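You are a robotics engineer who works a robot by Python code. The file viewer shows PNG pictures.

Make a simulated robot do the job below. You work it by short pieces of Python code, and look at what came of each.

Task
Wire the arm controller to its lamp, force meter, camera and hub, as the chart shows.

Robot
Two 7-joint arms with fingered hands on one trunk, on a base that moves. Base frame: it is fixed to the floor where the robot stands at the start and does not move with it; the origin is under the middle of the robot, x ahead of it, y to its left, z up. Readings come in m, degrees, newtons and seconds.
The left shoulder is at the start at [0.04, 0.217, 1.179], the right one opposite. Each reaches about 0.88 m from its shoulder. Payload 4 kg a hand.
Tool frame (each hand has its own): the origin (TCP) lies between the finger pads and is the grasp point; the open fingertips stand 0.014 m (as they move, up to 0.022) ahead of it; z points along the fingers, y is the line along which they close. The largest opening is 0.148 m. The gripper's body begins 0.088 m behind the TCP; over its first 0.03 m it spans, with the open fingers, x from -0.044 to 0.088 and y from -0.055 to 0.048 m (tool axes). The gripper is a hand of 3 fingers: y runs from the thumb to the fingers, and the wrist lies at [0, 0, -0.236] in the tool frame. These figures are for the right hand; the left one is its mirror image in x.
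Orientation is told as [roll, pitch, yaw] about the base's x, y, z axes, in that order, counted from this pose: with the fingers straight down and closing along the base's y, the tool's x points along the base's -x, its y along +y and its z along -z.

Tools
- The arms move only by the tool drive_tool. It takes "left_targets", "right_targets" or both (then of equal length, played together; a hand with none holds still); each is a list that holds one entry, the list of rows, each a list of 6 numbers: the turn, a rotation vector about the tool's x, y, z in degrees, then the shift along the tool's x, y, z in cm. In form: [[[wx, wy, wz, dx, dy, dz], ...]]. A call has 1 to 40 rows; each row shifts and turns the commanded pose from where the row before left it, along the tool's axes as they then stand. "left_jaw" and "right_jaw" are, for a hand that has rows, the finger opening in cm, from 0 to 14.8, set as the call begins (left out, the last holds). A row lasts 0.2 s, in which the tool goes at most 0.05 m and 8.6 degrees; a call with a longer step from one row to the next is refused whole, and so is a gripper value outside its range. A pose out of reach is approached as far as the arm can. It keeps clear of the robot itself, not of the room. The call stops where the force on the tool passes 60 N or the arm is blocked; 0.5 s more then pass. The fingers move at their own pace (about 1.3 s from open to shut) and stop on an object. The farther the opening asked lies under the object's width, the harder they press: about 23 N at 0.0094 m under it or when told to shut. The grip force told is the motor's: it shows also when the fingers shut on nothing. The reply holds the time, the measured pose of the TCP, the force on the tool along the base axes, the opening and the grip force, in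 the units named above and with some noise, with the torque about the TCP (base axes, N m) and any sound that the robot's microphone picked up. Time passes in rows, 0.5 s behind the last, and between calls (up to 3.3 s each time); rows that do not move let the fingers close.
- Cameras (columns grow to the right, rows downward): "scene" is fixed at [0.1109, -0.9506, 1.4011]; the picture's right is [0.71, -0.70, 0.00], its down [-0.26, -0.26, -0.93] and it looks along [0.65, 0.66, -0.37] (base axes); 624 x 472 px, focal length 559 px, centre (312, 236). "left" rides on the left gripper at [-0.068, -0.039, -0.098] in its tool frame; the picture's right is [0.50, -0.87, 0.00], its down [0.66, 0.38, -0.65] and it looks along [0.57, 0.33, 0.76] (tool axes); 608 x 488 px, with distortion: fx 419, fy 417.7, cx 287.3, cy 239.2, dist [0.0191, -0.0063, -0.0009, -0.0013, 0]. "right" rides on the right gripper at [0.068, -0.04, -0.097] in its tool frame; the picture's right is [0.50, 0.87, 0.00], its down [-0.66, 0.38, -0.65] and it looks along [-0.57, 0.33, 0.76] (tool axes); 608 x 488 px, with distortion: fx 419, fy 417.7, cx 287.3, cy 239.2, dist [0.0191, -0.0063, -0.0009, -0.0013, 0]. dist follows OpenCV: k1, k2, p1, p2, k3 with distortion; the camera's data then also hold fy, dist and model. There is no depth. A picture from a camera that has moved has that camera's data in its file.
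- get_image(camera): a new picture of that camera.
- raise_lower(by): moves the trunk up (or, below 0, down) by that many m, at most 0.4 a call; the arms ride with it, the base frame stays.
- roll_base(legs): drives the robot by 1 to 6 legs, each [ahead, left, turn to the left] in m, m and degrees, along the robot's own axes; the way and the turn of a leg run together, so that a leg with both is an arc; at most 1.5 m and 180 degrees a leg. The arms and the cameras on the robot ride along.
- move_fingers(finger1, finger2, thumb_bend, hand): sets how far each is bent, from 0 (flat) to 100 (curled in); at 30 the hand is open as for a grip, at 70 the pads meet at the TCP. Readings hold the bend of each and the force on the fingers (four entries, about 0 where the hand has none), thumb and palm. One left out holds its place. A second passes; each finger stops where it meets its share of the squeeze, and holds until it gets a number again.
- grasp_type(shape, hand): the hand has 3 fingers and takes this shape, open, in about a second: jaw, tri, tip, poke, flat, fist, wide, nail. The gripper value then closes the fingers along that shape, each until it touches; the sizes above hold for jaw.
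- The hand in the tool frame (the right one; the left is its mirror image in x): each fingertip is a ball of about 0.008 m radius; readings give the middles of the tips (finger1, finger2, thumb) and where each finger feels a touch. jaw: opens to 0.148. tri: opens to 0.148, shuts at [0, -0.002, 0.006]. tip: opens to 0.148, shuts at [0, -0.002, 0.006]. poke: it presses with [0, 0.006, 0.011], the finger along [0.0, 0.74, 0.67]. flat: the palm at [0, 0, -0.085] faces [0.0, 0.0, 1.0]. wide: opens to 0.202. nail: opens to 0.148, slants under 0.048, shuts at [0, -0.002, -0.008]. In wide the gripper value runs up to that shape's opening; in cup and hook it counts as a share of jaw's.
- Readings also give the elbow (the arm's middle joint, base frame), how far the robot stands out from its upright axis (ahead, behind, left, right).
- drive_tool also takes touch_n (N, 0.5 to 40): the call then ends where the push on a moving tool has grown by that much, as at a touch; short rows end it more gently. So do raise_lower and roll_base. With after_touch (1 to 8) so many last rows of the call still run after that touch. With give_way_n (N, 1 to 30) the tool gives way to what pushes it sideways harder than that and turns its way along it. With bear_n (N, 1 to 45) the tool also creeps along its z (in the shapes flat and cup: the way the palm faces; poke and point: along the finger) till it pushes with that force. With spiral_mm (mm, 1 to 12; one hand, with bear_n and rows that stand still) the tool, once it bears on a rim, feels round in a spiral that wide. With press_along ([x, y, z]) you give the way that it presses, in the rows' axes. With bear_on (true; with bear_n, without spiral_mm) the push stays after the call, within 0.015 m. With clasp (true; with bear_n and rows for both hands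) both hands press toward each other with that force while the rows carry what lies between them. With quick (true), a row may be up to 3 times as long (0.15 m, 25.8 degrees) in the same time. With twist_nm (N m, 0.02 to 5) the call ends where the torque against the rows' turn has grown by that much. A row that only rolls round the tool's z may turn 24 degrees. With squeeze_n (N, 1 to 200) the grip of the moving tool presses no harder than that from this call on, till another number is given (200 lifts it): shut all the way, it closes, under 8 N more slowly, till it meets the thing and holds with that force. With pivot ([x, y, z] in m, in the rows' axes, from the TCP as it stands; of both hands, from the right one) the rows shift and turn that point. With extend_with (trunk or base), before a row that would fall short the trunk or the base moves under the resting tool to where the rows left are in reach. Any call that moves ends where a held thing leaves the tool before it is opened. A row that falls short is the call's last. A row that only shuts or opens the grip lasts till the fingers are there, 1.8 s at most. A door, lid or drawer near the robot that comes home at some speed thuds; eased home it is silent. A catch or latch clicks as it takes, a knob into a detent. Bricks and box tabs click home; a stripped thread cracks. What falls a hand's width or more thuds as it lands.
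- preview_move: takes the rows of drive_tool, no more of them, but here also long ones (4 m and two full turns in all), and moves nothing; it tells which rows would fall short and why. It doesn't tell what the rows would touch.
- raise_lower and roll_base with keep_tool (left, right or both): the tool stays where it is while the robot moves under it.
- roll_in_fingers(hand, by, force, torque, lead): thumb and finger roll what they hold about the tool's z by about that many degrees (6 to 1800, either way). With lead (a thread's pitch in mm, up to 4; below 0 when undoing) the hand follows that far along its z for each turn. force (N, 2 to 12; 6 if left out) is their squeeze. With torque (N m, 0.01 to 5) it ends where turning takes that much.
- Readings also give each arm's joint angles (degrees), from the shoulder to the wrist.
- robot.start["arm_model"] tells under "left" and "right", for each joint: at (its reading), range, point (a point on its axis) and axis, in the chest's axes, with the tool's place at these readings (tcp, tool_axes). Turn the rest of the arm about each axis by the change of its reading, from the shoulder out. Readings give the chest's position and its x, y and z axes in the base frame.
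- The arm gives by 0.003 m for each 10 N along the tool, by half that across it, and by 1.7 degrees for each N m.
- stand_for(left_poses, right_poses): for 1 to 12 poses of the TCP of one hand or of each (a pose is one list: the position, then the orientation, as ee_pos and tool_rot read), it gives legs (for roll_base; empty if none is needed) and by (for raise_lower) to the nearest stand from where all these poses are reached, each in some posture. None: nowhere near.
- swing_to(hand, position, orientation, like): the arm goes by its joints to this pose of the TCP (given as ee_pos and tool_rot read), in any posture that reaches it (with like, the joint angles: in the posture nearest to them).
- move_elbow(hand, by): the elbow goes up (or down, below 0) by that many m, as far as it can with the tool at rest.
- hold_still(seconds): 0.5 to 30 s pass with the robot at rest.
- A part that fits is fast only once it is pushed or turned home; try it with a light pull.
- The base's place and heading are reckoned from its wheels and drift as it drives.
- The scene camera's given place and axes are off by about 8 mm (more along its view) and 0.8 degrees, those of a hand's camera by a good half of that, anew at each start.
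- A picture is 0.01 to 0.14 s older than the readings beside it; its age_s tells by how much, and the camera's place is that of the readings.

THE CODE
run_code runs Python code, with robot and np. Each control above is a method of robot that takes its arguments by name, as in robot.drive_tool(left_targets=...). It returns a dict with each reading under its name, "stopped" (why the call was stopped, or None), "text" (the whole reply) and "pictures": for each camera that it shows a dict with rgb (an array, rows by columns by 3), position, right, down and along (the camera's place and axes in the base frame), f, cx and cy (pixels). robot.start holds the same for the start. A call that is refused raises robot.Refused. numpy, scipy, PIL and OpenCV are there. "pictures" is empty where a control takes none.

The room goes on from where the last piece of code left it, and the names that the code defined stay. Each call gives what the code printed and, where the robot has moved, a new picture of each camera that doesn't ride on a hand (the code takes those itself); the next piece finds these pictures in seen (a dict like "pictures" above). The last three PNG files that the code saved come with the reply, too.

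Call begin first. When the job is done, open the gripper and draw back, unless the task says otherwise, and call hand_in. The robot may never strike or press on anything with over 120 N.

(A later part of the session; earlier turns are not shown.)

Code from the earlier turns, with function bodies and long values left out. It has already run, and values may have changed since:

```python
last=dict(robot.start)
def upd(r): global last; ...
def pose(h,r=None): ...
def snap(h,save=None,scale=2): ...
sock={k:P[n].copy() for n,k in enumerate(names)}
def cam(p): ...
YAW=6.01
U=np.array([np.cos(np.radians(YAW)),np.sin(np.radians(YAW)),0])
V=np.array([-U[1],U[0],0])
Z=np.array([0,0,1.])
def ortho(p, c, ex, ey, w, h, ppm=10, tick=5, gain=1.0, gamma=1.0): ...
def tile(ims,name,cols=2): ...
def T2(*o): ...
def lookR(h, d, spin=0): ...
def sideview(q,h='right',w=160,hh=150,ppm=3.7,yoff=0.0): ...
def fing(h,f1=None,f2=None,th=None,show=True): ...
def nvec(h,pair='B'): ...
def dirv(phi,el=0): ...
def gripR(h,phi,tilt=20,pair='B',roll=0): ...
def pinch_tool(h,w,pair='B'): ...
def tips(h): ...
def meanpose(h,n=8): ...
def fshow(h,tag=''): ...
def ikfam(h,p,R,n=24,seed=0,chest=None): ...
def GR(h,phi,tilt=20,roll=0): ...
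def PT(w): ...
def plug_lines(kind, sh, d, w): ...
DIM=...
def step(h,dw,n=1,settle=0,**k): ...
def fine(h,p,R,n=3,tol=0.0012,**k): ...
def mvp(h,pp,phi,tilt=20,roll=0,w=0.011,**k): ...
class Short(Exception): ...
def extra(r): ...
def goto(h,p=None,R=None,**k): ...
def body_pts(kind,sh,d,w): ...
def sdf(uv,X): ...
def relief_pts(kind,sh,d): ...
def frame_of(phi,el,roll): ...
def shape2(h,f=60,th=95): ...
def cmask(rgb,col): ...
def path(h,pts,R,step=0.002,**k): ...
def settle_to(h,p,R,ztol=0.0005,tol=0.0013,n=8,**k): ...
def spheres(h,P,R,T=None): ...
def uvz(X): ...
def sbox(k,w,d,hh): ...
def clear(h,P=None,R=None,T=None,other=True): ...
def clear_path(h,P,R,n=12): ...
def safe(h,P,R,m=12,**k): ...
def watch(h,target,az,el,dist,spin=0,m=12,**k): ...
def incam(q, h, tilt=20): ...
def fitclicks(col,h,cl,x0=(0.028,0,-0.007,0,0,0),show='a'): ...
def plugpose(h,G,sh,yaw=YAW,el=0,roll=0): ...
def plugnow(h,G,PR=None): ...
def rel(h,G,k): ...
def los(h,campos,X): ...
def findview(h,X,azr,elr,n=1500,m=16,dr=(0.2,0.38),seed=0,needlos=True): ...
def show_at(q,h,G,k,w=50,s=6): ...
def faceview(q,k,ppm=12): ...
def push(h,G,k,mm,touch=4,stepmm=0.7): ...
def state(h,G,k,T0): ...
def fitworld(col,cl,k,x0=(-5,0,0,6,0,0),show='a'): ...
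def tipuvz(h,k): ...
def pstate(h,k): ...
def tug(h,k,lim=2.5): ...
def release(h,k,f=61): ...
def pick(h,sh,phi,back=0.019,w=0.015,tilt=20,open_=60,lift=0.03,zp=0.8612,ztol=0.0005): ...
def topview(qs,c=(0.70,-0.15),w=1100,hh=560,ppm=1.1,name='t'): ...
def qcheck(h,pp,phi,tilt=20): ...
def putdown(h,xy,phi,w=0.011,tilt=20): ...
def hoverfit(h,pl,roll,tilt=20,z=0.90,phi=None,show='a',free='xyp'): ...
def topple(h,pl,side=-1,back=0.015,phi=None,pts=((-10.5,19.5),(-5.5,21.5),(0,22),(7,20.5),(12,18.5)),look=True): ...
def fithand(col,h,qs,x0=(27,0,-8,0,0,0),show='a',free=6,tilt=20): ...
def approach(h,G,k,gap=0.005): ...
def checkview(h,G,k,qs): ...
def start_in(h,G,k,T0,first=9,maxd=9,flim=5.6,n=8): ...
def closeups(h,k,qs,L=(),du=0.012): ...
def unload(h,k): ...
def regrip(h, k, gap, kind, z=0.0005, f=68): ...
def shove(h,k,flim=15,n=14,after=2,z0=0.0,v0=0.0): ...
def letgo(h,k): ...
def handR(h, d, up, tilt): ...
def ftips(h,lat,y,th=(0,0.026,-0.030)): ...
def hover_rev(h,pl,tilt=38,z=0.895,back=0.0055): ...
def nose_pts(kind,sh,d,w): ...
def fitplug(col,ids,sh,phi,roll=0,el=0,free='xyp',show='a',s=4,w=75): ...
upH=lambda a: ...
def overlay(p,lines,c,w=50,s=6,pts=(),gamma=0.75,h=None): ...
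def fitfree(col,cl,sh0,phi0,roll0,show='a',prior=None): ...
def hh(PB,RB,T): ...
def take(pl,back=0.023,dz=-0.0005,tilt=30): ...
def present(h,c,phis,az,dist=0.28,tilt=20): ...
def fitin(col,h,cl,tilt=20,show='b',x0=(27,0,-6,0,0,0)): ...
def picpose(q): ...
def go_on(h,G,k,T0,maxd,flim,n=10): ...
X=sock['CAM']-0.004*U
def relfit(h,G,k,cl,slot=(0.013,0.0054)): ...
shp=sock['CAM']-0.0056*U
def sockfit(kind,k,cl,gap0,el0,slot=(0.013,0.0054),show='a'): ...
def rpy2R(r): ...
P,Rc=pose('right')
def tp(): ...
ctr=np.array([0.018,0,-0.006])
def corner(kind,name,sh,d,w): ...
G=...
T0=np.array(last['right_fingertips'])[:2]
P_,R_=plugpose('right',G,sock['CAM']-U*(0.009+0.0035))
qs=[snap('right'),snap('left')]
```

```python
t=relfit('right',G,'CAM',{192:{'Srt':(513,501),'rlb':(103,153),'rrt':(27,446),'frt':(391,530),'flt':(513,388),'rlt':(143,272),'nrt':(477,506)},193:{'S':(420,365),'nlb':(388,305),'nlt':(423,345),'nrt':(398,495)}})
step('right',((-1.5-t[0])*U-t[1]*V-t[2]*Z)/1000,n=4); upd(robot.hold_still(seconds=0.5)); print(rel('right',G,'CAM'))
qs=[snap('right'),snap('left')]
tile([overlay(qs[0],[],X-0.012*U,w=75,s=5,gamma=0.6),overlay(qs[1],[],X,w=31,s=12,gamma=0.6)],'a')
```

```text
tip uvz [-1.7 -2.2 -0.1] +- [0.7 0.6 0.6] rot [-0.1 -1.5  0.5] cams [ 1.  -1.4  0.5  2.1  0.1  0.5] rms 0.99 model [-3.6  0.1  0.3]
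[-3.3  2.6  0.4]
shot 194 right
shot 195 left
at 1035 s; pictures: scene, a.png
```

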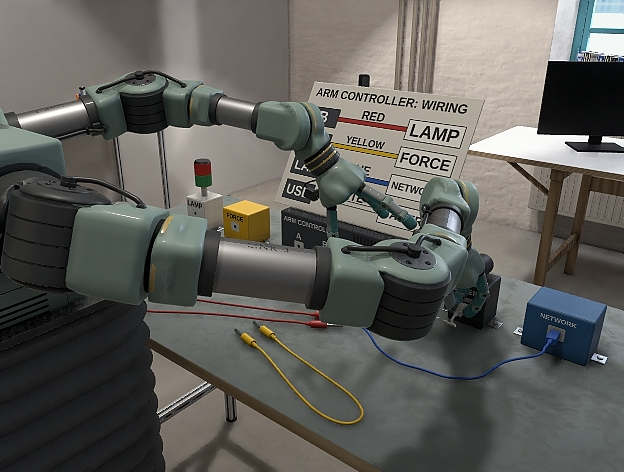

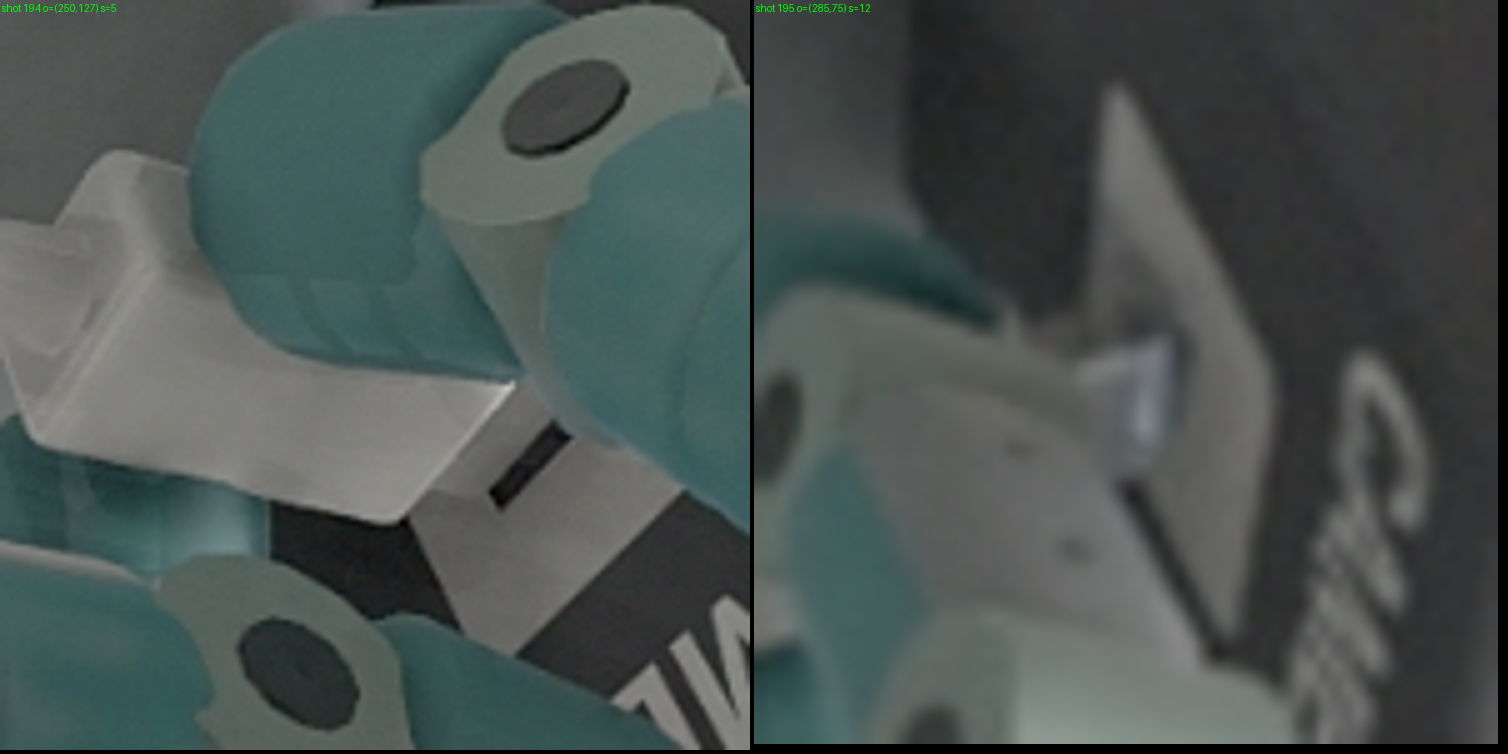

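```python
push('right',G,'CAM',7,touch=2.5)
go_on('right',G,'CAM',T0,maxd=6,flim=6.2,n=7)
fshow('right')
qs=[snap('right'),snap('left')]
tile([overlay(qs[0],[],X-0.012*U,w=75,s=5,gamma=0.6),overlay(qs[1],[],X,w=31,s=12,gamma=0.6)],'a')
```

```text
push [-0.9  3.4  0.4] F uvz [-1.5 -0.1 -0.2] ["stopped in row 7 (right hand): the force on the tool changed by as much as was asked; the commanded pose now lies on the row's line, as far along as the tool got"]
 1036.7 [67.0, 68.0, 98.0] [[13.5, 4.1, 5.8], [-12.2, 3.3, 6.7], [0.5, 26.0, -28.7]] [7.2, 7.7, 0.1, 0.0, 0.1, 0.0]
[[0.0101, 0.0026, 0.0063], [-0.0063, 0.0026, 0.0061], None]
tip [-1.3  3.5 -0.2] defl [-0.4 -0.  -0.5] F [-1.2 -0.2  0.1] ff [7.4, 7.8, 0.0] []
tip [-1.5  3.3 -1.6] defl [-1.1 -0.4 -1.1] F [-3.2 -0.1  0. ] ff [7.4, 7.5, 0.1] []
tip [ 1.2  2.3 -1.5] defl [-1.9 -0.2 -1. ] F [-4.5  0.2 -0.2] ff [7.4, 7.6, 0.0] []
tip [-0.5  1.2 -0.4] defl [-4.  -0.5 -0. ] F [-5.7 -0.1  0.1] ff [7.8, 7.9, 0.1] []
tip [ 0.9  1.8 -0.1] defl [-4.  -0.5 -0. ] F [-6.6 -0.2  0.3] ff [8.0, 7.9, 0.0] []
 1043.0 [68.0, 69.0, 98.0] [[13.0, 0.5, 4.3], [-12.4, 0.4, 4.7], [0.1, 26.5, -29.0]] [8.0, 7.9, 0.0, 0.0, 0.1, 0.1]
shot 196 right
shot 197 left
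at 1043 s; pictures: scene, a.png
```

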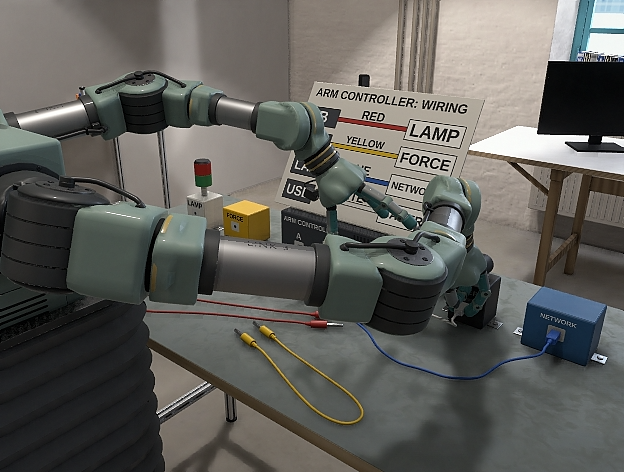

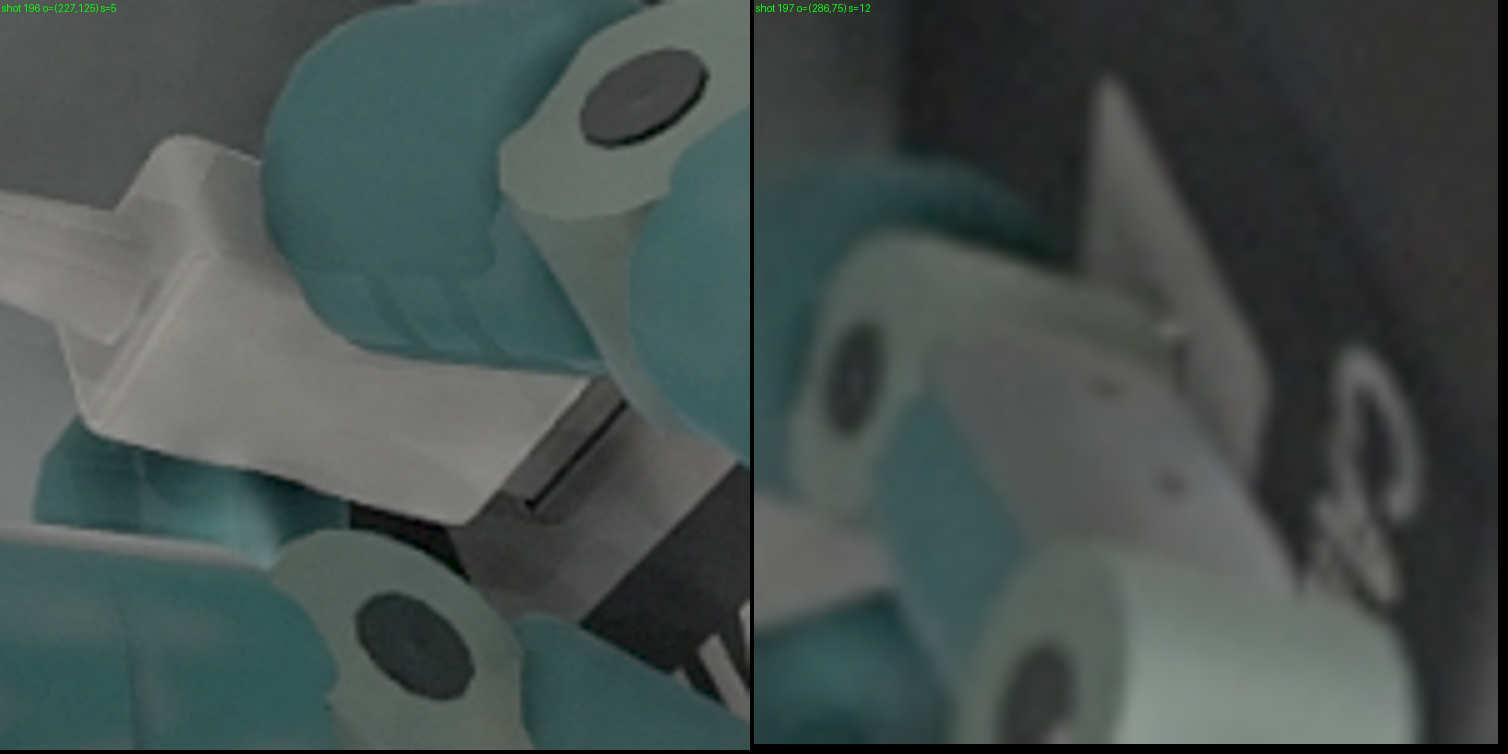

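```python
r=fing('right',82,82); t,F=state('right',G,'CAM',T0); print(last['right_touch'])
q=snap('right'); tile([overlay(q,[],X-0.012*U,w=75,s=5,gamma=0.6)],'a',1)
```

```text
right bend [69.0, 70.0, 97.0] tips [[12.6, 0.5, 3.0], [-10.7, -0.6, 4.8], [0.3, 25.6, -33.4]] ff [11.3, 10.4, 0.1, 0.1, 0.0, 0.0] grip 11.1 F [-0.1, 0.6, -0.4] 
tip [ 2.3  3.1 -0.1] defl [-4.7  0.1  0.3] F [ 0.4 -0.   0.1] ff [11.5, 10.4, 0.0] []
[[0.0105, 0.0003, 0.007], [-0.0062, 0.0006, 0.0031], None]
shot 198 right
at 1045 s; pictures: scene, a.png
```

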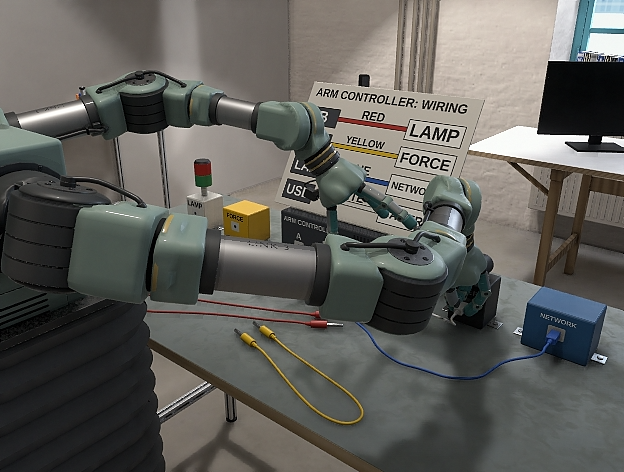

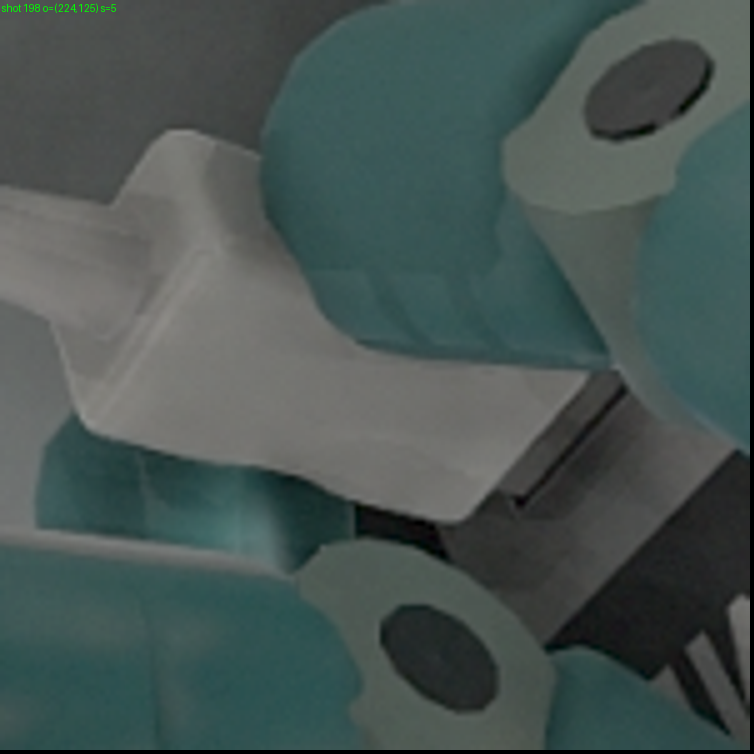

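```python
def press(h,G,k,T0,flim=11,n=10,maxd=14,mm=1.6,after=1):
    snapped=None
    for i in range(n):
        t,F=state(h,G,k,T0)
        if 'heard' in last['text'] and snapped is None: snapped=i
        if F[0]<-flim or t[0]>maxd or last[h+'_finger forces'][2]>1 or (snapped is not None and i>=snapped+after): break
        r=step(h,U*mm/1000+V*np.clip(F[1]*0.3,-1,1)/1000+Z*np.clip((F[2])*0.3,-1,1)/1000,n=3,touch_n=6)
        if extra(r): print(extra(r))
        if 'heard' in r['text'] and snapped is None: snapped=i+1
    print('snapped',snapped,last[h+'_touch'],clear(h)); return snapped
press('right',G,'CAM',T0,flim=10.5,n=8,maxd=10)
q=snap('right'); tile([overlay(q,[],X-0.012*U,w=75,s=5,gamma=0.6)],'a',1)
```

```text
tip [ 2.2  3.  -0.2] defl [-4.7  0.1  0.3] F [ 0.3  0.5 -0.1] ff [11.5, 10.4, 0.0] []
tip [ 2.4  2.8 -1.5] defl [-5.1  0.2 -0.8] F [-3.   0.6  0.3] ff [10.7, 10.0, 0.0] []
tip [ 2.8  3.1 -0.2] defl [-5.9  0.  -0.4] F [-4.7  0.1  0.2] ff [10.6, 9.9, 0.0] []
tip [ 3.8  2.6 -1.2] defl [-6.5  0.4 -0.1] F [-6.2 -0.2  0. ] ff [10.9, 10.0, 0.0] []
tip [ 1.7  1.7 -1.6] defl [-8.4  0.4  0.2] F [-7.3 -0.1 -0. ] ff [10.9, 10.1, 0.1] []
tip [ 3.2  2.6 -0.5] defl [-9.1  0.1 -0.3] F [-8.8 -0.1 -0. ] ff [11.4, 10.3, 0.0] []
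tip [ 5.   1.7 -2.6] defl [-9.4 -0.9 -1.1] F [-9.2 -0.6  0.5] ff [11.3, 11.0, 0.0] []
tip [ 5.4  0.1 -2.4] defl [-9.4 -0.9 -1.1] F [-9.3 -0.1  0.1] ff [11.5, 10.6, 0.1] []
snapped None [[0.0103, -0.006, 0.0031], [-0.0057, -0.0036, 0.0027], None] {'cam': -1, 'lens': 3, 'hand': 9}
shot 199 right
at 1056 s; pictures: scene, a.png
```

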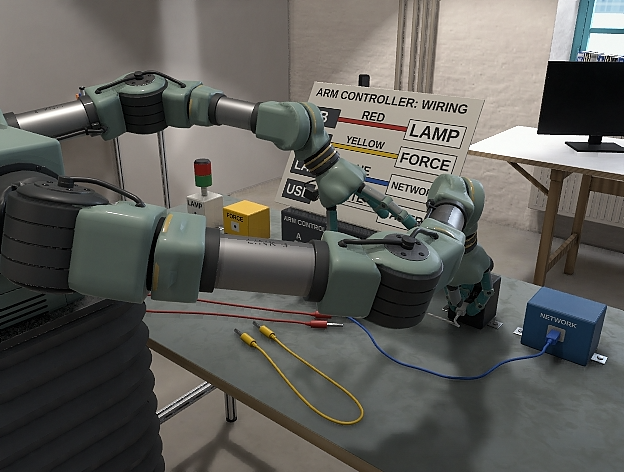

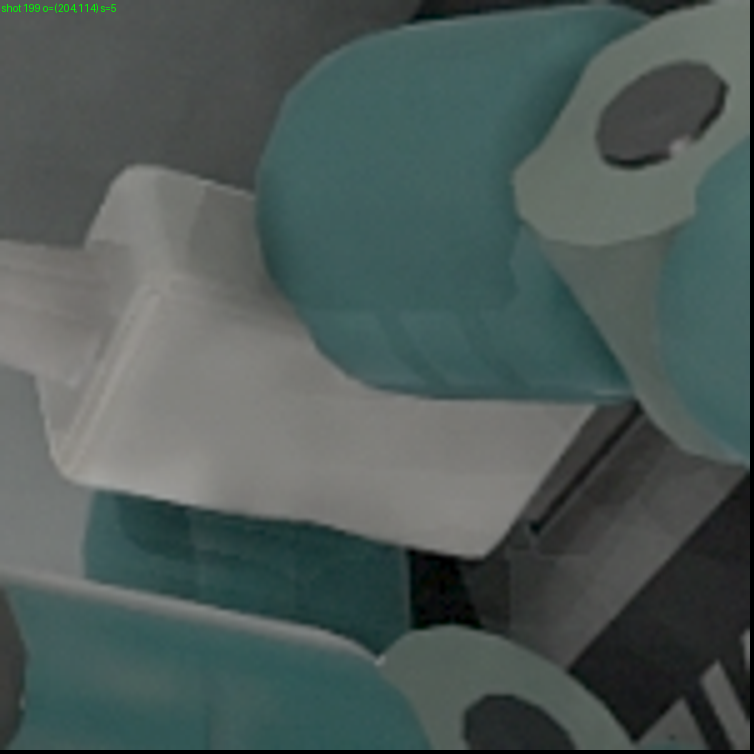

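```python
for i in range(8):
    step('right',-U*0.0016,n=2); F=pstate('right','CAM')
    if F[0]>-2.5: break
for f in (69,68,67,66,65):
    fing('right',f,f)
fing('right',63,63)
P,Rc=pose('right'); goto('right',P-0.014*U,Rc,step=0.004,quiet=True); upd(robot.hold_still(seconds=0.5)); print(tipuvz('right','CAM'))
qs=[snap('right'),snap('left')]
tile([overlay(qs[0],[],shp-0.016*U-0.003*Z,w=75,s=5,gamma=0.6),overlay(qs[1],[],shp-0.016*U-0.005*Z,w=46,s=8,gamma=0.6)],'a')
```

```text
tips uvz [-21.1  -1.   -1.5] F [-9.5 -0.9  0.8] ff [12.8, 10.9, 0.0] bend [71.0, 71.0, 100.0] [[11.9, -6.3, 2.0], [-11.3, -4.3, 3.3]] thumb [0.0005, 0.0277, -0.0266] []
tips uvz [-18.6  -0.9  -3.7] F [-6.4 -0.9  0.2] ff [11.4, 10.8, 0.0] bend [71.0, 70.0, 96.0] [[11.3, -4.8, 3.0], [-10.4, -3.3, 4.7]] thumb None []
tips uvz [-17.9  -1.   -2.6] F [-4.2 -0.4  0.4] ff [11.2, 10.9, 0.0] bend [71.0, 70.0, 93.0] [[11.6, -3.0, 2.9], [-11.3, -2.0, 3.7]] thumb None []
tips uvz [-18.5  -2.5  -1.4] F [-2.5 -1.  -0.2] ff [11.5, 11.2, 0.0] bend [70.0, 70.0, 94.0] [[11.5, -2.1, 2.4], [-12.1, -0.9, 3.6]] thumb None []
right bend [68.0, 67.0, 99.0] tips [[13.9, -0.2, 5.6], [-13.6, 2.3, 5.6], [0.3, 25.0, -32.9]] ff [6.2, 5.2, 0.0, 0.1, 1.0, 0.0] grip 5.7 F [-1.6, 0.3, 2.8] 
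right bend [67.0, 66.0, 96.0] tips [[13.9, 5.1, 6.1], [-13.3, 5.6, 5.8], [0.4, 25.7, -31.0]] ff [8.5, 7.8, 0.0, 0.1, 1.0, 0.0] grip 9.5 F [-8.4, 0.3, 0.9] 
right bend [66.0, 66.0, 97.0] tips [[13.9, 4.8, 7.8], [-14.4, 4.5, 8.5], [-0.4, 26.0, -32.4]] ff [5.9, 4.9, 0.0, 0.0, 1.9, 0.1] grip 6.4 F [-4.7, 0.7, 2.0] 
right bend [65.0, 66.0, 97.0] tips [[15.3, 11.3, 5.6], [-14.0, 8.7, 5.5], [0.5, 24.2, -27.7]] ff [7.1, 13.2, 0.0, 0.0, 0.0, 0.0] grip 9.7 F [-13.5, 1.4, -1.5] 
right bend [65.0, 66.0, 97.0] tips [[16.9, 7.8, 6.5], [-12.9, 9.3, 4.6], [0.1, 26.5, -29.8]] ff [1.2, 5.4, 0.0, 0.0, 8.8, 0.0] grip 7.8 F [-13.8, 0.9, 0.2] 
right bend [63.0, 65.0, 96.0] tips [[18.2, 7.7, 8.0], [-16.5, 7.6, 4.1], [0.5, 25.8, -31.6]] ff [0.0, 12.0, 0.1, 0.0, 0.4, 0.0] grip 6.1 F [-12.6, -0.4, 0.5] 
right at [ 0.9212 -0.5078  0.8954] [21.1, -1.4, -83.1] err mm [11.2  0.2 -3.9] deg 0.64 F [-10.9, 1.2, -0.3] stop stopped in row 1 (right hand): the held thing left the tool; the commanded pose is now the measured one
Traceback (most recent call last):
  File "code132", line 7, in <module>
    P,Rc=pose('right'); goto('right',P-0.014*U,Rc,step=0.004,quiet=True); upd(robot.hold_still(seconds=0.5)); print(tipuvz('right','CAM'))
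                        ~~~~^^^^^^^^^^^^^^^^^^^^^^^^^^^^^^^^^^^^^^^^^^^^
  File "code33", line 14, in goto
    if e>0.005 or r['stopped']: raise Short(f'{h} short by {e:.4f} {r["stopped"]} q={r[h+"_joint angles"]}')
                                ^^^^^^^^^^^^^^^^^^^^^^^^^^^^^^^^^^^^^^^^^^^^^^^^^^^^^^^^^^^^^^^^^^^^^^^^^^^^
Short: right short by 0.0119 stopped in row 1 (right hand): the held thing left the tool; the commanded pose is now the measured one q=[71.8, 48.7, -68.2, 71.1, 93.3, -87.8, 45.3]
at 1070 s; pictures: scene
```

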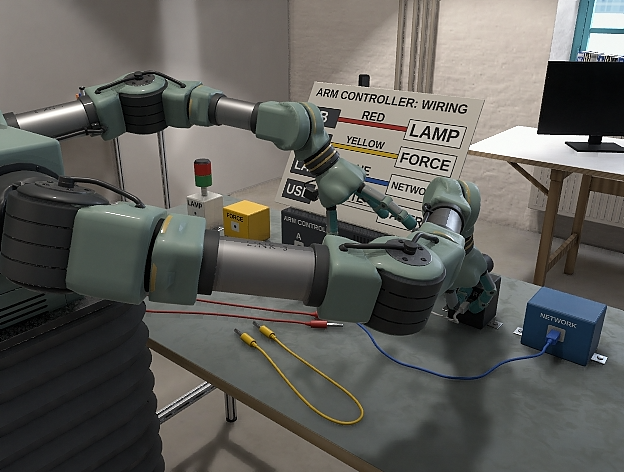

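```python
print(last['text'][:300])
step('right',-U*0.006,n=3); pstate('right','CAM')
step('right',-U*0.012,n=4); pstate('right','CAM')
qs=[snap('right'),snap('left')]
tile([overlay(qs[0],[],shp-0.016*U-0.003*Z,w=75,s=5,gamma=0.6),overlay(qs[1],[],shp-0.016*U-0.005*Z,w=46,s=8,gamma=0.6)],'a')
```

```text
time: 1070.4
left_ee_pos: [0.8454, -0.365, 1.0266]
left_tool_rot: [-6.9, 37.5, 117.9]
left_ft_force: [-0.3, 0.6, -0.2]
left_wrist_torque: [0.01, 0.01, 0.01]
left_opening: 0.147
left_grasp_force: 0.1
left_shape: jaw
left_bend: [30.0, 30.0, 31.0]
left_finger forces: [0.1, 0.0, 0.0, 0.1, 0.0, 0.1]
left
tips uvz [-15.3  -0.4  -0.8] F [-0.1  0.1  0.1] ff [0.0, 0.0, 0.1] bend [63.0, 63.0, 96.0] [[18.1, 10.3, 5.8], [-18.0, 10.9, 6.2]] thumb None []
tips uvz [-27.2  -1.2   0.2] F [ 0.  -0.2 -0.2] ff [0.0, 0.0, 0.0] bend [63.0, 63.0, 96.0] [[18.1, 10.3, 5.8], [-18.0, 10.9, 6.2]] thumb None []
shot 200 right
shot 201 left
at 1074 s; pictures: scene, a.png
```

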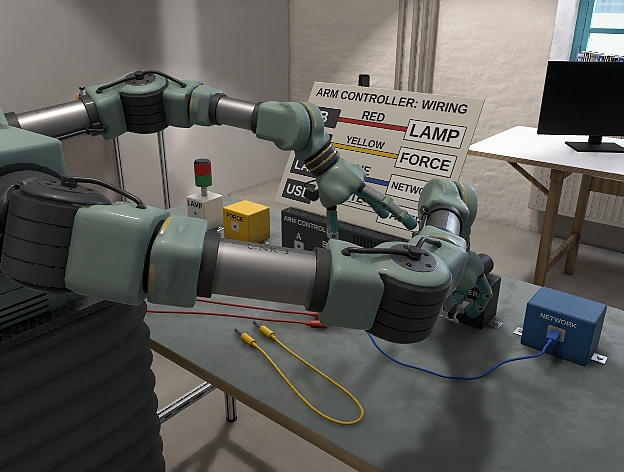

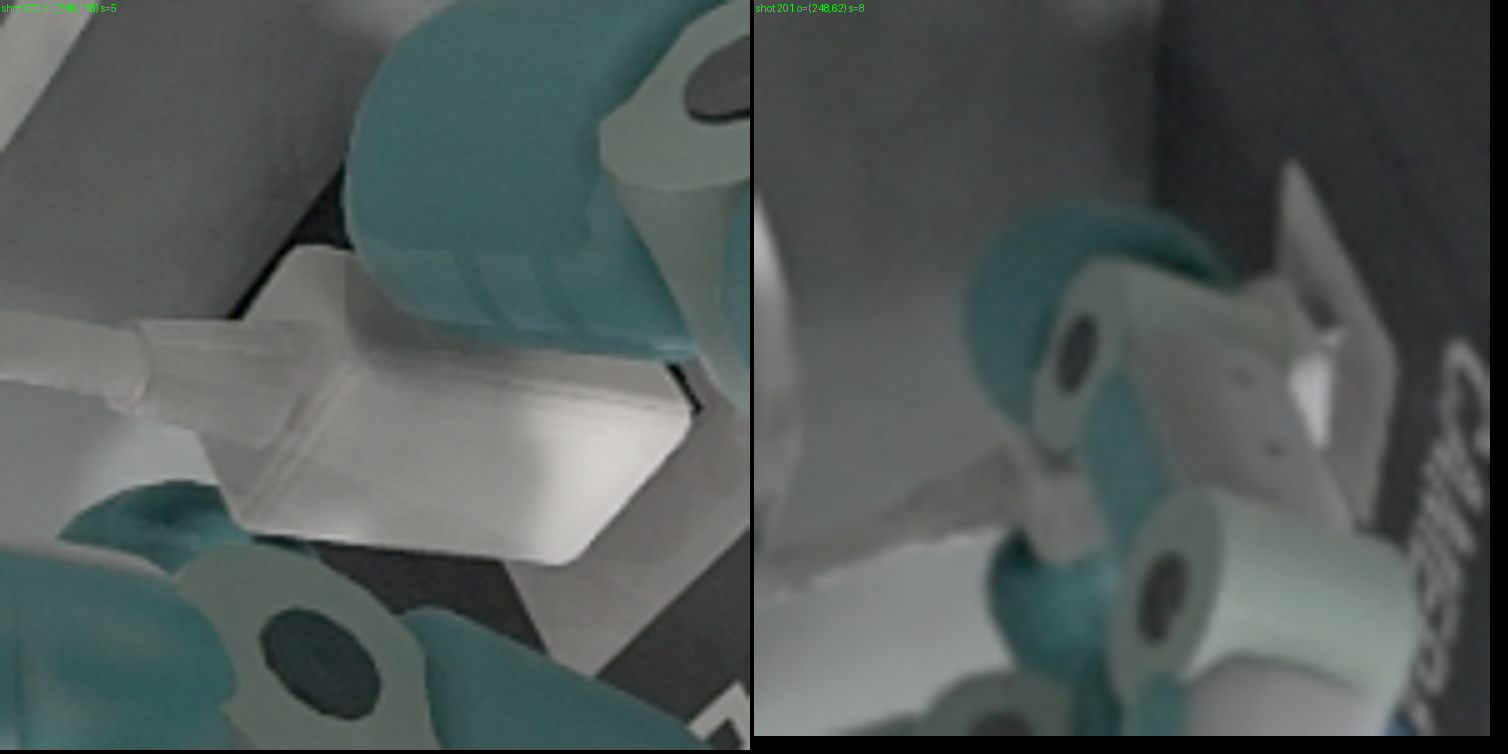

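```python
ps=sockfit('white','CAM',{200:{'rlb':(298,243),'rlt':(352,372),'rrt':(243,527),'frt':(567,567),'flt':(693,413),'Slt':(702,405)},201:{'S':(578,345),'rrt':(291,565),'frt':(568,450),'flt':(576,350),'flb':(528,272)}},4,-8)
for b in (-0.009,0.02,0.029,0.036):
    t=ps['sh']-b*ps['d']-sock['CAM'];print(b,(np.array([t@U,t@V,t[2]])*1000).round(1))
```

```text
shoulder uvz, yaw el roll [-3.3 -0.1  0.4  4.3 -1.2 -0.3] +- [0.8 0.7 0.7 0.7 0.8 1.2] cams [-0.9 -1.1  1.5  2.   0.1  0.6] rms 0.68
-0.009 [5.7 0.6 0.3]
0.02 [-23.2  -1.6   0.9]
0.029 [-32.2  -2.2   1. ]
0.036 [-39.2  -2.8   1.2]
at 1074 s; pictures: a.png
```

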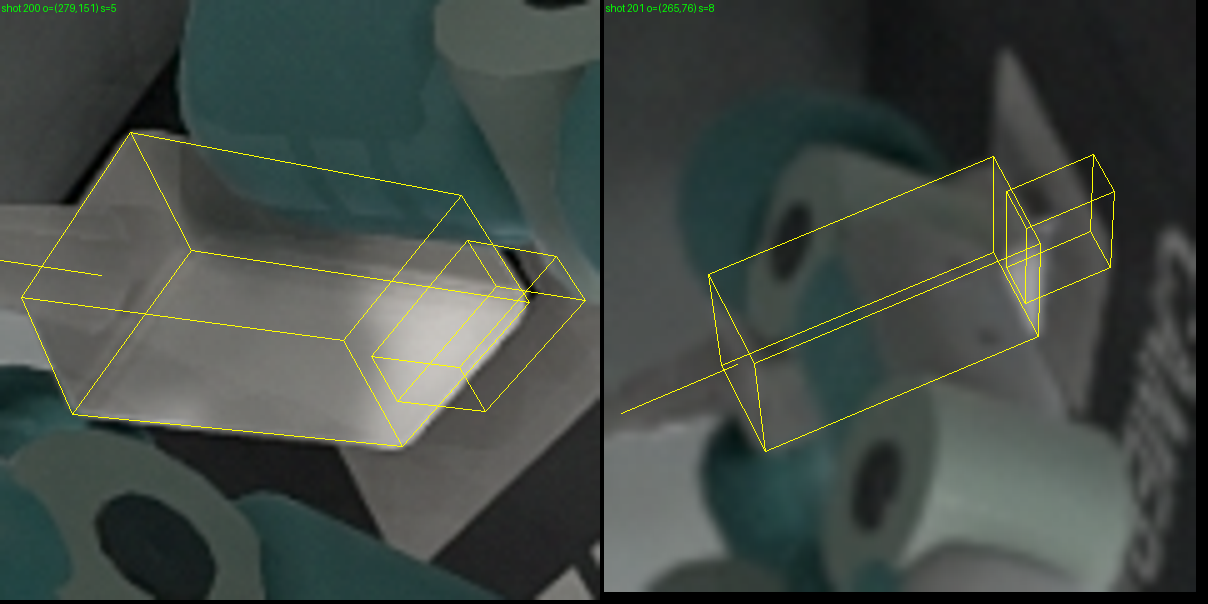

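```python
Rg=GR('right',YAW,20); Pg=sock['CAM']-(0.0033+0.029+0.0105)*U-0.002*V+0.0008*Z-Rg@np.array([0,0.005,0.006])
goto('right',Pg,Rg,step=0.004,quiet=True); settle_to('right',Pg,Rg,ztol=0.0007,tol=0.0011)
fing('right',66,66); fing('right',69,69); pstate('right','CAM')
sn=shove('right','CAM',flim=17,z0=0.0,v0=-1.0,after=1); print('snapped',sn)
qs=[snap('right'),snap('left')]
tile([overlay(qs[0],[],shp-0.016*U-0.003*Z,w=75,s=5,gamma=0.6),overlay(qs[1],[],shp-0.016*U-0.005*Z,w=46,s=8,gamma=0.6)],'a')
```

```text
settled 1 [0.5 0.1 0.4] [-0.6, -0.3, 0.2]
right bend [66.0, 66.0, 97.0] tips [[13.9, 8.6, 5.7], [-13.0, 7.5, 6.4], [0.1, 25.5, -28.8]] ff [0.2, 0.0, 0.0, 0.0, 0.1, 0.0] grip 0.2 F [-0.3, -0.5, 0.7] 
right bend [69.0, 69.0, 98.0] tips [[9.2, 4.6, 5.8], [-9.0, 5.5, 6.2], [-0.4, 26.0, -32.0]] ff [2.7, 2.6, 0.0, 0.0, 0.0, 0.1] grip 2.5 F [-0.7, -0.2, 0.6] 
tips uvz [-42.3  -1.7   0.9] F [0.1 0.3 0. ] ff [2.8, 2.7, 0.0] bend [69.0, 69.0, 99.0] [[9.2, 4.6, 5.8], [-9.0, 5.5, 6.2]] thumb None []
tips uvz [-41.4  -1.7   1.7] F [-3.   0.5 -0.4] ff [3.6, 2.9, 0.0] bend [69.0, 69.0, 98.0] [[8.6, 4.6, 5.5], [-8.0, 3.8, 6.9]] thumb None []
tips uvz [-41.3  -1.3  -0.3] F [-4.   0.2  0.6] ff [4.6, 3.1, 0.0] bend [70.0, 70.0, 98.0] [[9.1, 2.7, 4.9], [-8.0, 3.2, 6.4]] thumb None []
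tips uvz [-40.   -1.6  -0.3] F [-12.1  -0.6   0.3] ff [8.4, 5.3, 0.0] bend [69.0, 68.0, 98.0] [[9.3, 3.9, 6.9], [-8.2, 6.9, 7.1]] thumb None []
tips uvz [-37.3  -0.7  -0.6] F [-9.9  0.8 -0.2] ff [8.1, 3.2, 0.1] bend [69.0, 69.0, 99.0] [[8.8, 4.5, 6.7], [-9.2, 5.1, 6.3]] thumb None ['heard: snap']
tips uvz [-38.6  -0.9   1.1] F [-11.7   1.4   0.5] ff [7.5, 4.5, 0.0] bend [70.0, 70.0, 99.0] [[8.6, 0.5, 4.9], [-8.9, 3.0, 5.8]] thumb None []
snapped 3
shot 202 right
shot 203 left
at 1087 s; pictures: scene, a.png
```

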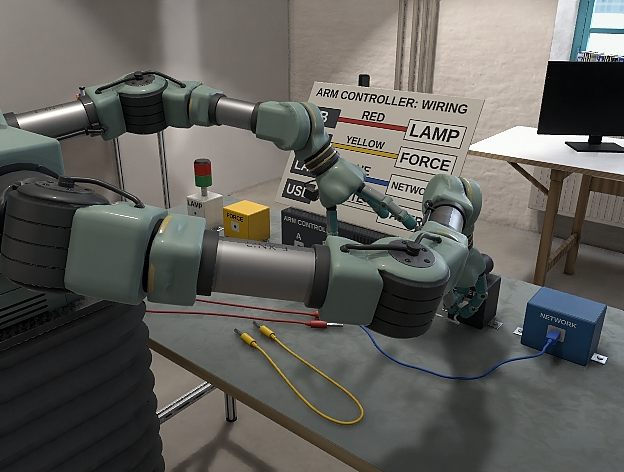

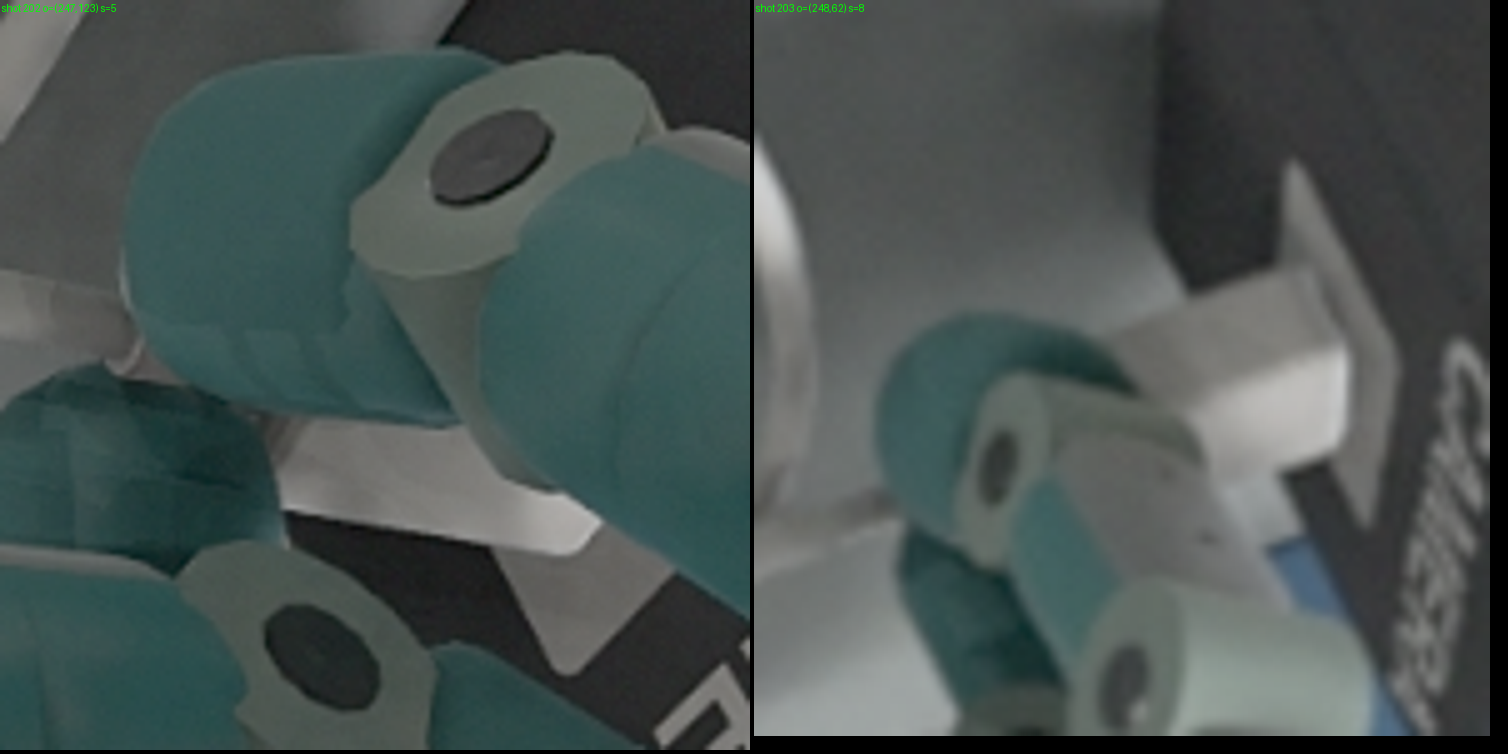

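```python
sn=shove('right','CAM',flim=16,z0=0.0,v0=-0.5,n=3); 
letgo('right','CAM'); upd(robot.hold_still(seconds=0.5))
qs=[snap('right'),snap('left')]
tile([overlay(qs[0],[],shp-0.008*U,w=62,s=6,gamma=0.6),overlay(qs[1],[],shp-0.010*U,w=37,s=10,gamma=0.6)],'a')
```

```text
tips uvz [-36.8  -0.6  -1.1] F [-15.8   1.8   1.1] ff [9.2, 7.4, 0.1] bend [69.0, 70.0, 96.0] [[10.3, 1.3, 6.4], [-8.8, 2.4, 6.0]] thumb None []
tips uvz [-36.4  -0.4  -1.2] F [-18.9   1.6   0.6] ff [10.6, 9.1, 0.0] bend [69.0, 70.0, 98.0] [[10.3, 1.3, 6.4], [-8.8, 2.4, 6.0]] thumb None []
tips uvz [-37.5   1.3   0.9] F [-12.2   1.    0.4] ff [7.1, 5.9, 0.0] bend [68.0, 69.0, 96.0] [[9.3, 4.2, 6.8], [-8.4, 4.8, 6.8]] thumb None []
right bend [61.0, 61.0, 96.0] tips [[21.0, 11.8, 5.5], [-20.7, 12.4, 6.2], [-0.4, 25.4, -29.8]] ff [0.1, 0.0, 0.0, 0.0, 0.1, 0.0] grip 0.0 F [-0.1, -0.1, -0.4] 
right at [ 0.8628 -0.5123  0.9601] [20.0, 0.1, -83.7] err mm [ 1.2  1.7 -0.9] deg 0.2 F [-0.4, 0.2, -0.7] stop None
shot 204 right
shot 205 left
at 1098 s; pictures: scene, a.png
```

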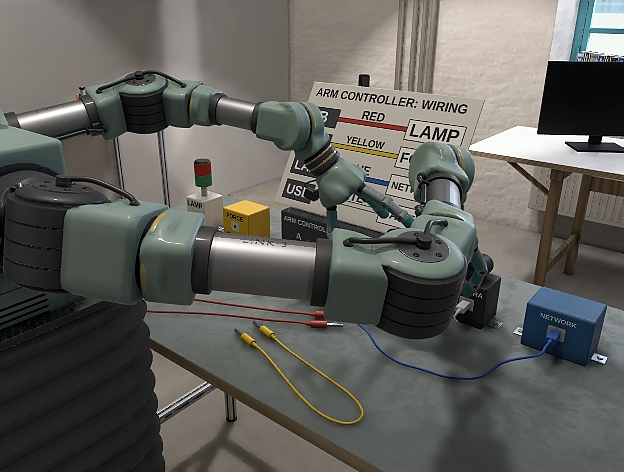

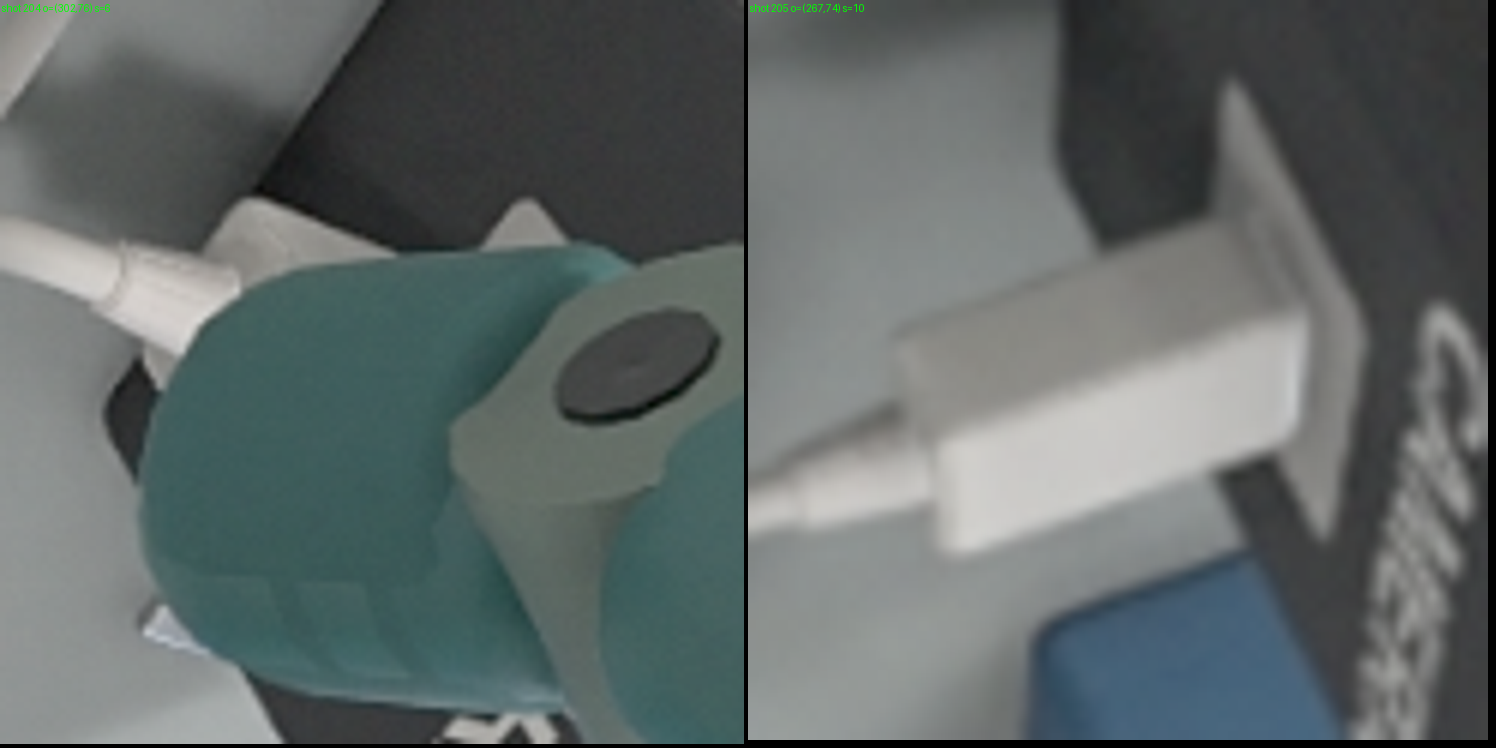

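```python
safe('left',np.array([0.74,-0.15,1.08]),GR('left',-130,10)); 
safe('left',np.array([0.68,0.12,1.08]),rpy2R([0,0,135])); print(last['left_joint angles'])
safe('right',np.array([0.76,-0.50,1.06]),GR('right',YAW,10))
upd(robot.grasp_type(shape='jaw',hand='right'))
watch('right',[0.72,-0.30,0.855],70,-65,0.42); upd(robot.hold_still(seconds=0.5)); print(last['right_joint angles'])
q1=snap('right'); q2=snap('left'); q3=snap('scene')
topview([q1,q3],c=(0.72,-0.25),w=900,hh=480,ppm=1.5,name='a')
```

```text
left at [ 0.7399 -0.1494  1.0803] [9.9, 0.1, 140.0] err mm [-0.1  0.6  0.3] deg 0.14 F [0.7, 0.6, -0.8] stop None
left at [0.6804 0.1203 1.0793] [0.1, 0.1, 134.8] err mm [ 0.4  0.3 -0.7] deg 0.25 F [-0.6, -0.6, 0.0] stop None
[117.9, 44.3, -105.3, 102.2, 145.5, -109.9, -50.6]
right at [ 0.7596 -0.5001  1.0606] [9.6, 0.1, -84.1] err mm [-0.4 -0.1  0.6] deg 0.43 F [-0.7, 0.5, 0.1] stop None
right at [ 0.675  -0.421   1.1199] [-7.8, 13.5, 39.2] err mm [-1.3 -0.8 -0.3] deg 0.31 F [0.1, 0.7, 0.4] stop None
[127.7, 45.9, -111.4, 107.1, 162.5, -132.4, -19.4]
shot 206 right
shot 207 left
shot 208 scene
centre (0.72, -0.25) right=-y, up=+x
at 1112 s; pictures: scene, a.png
```

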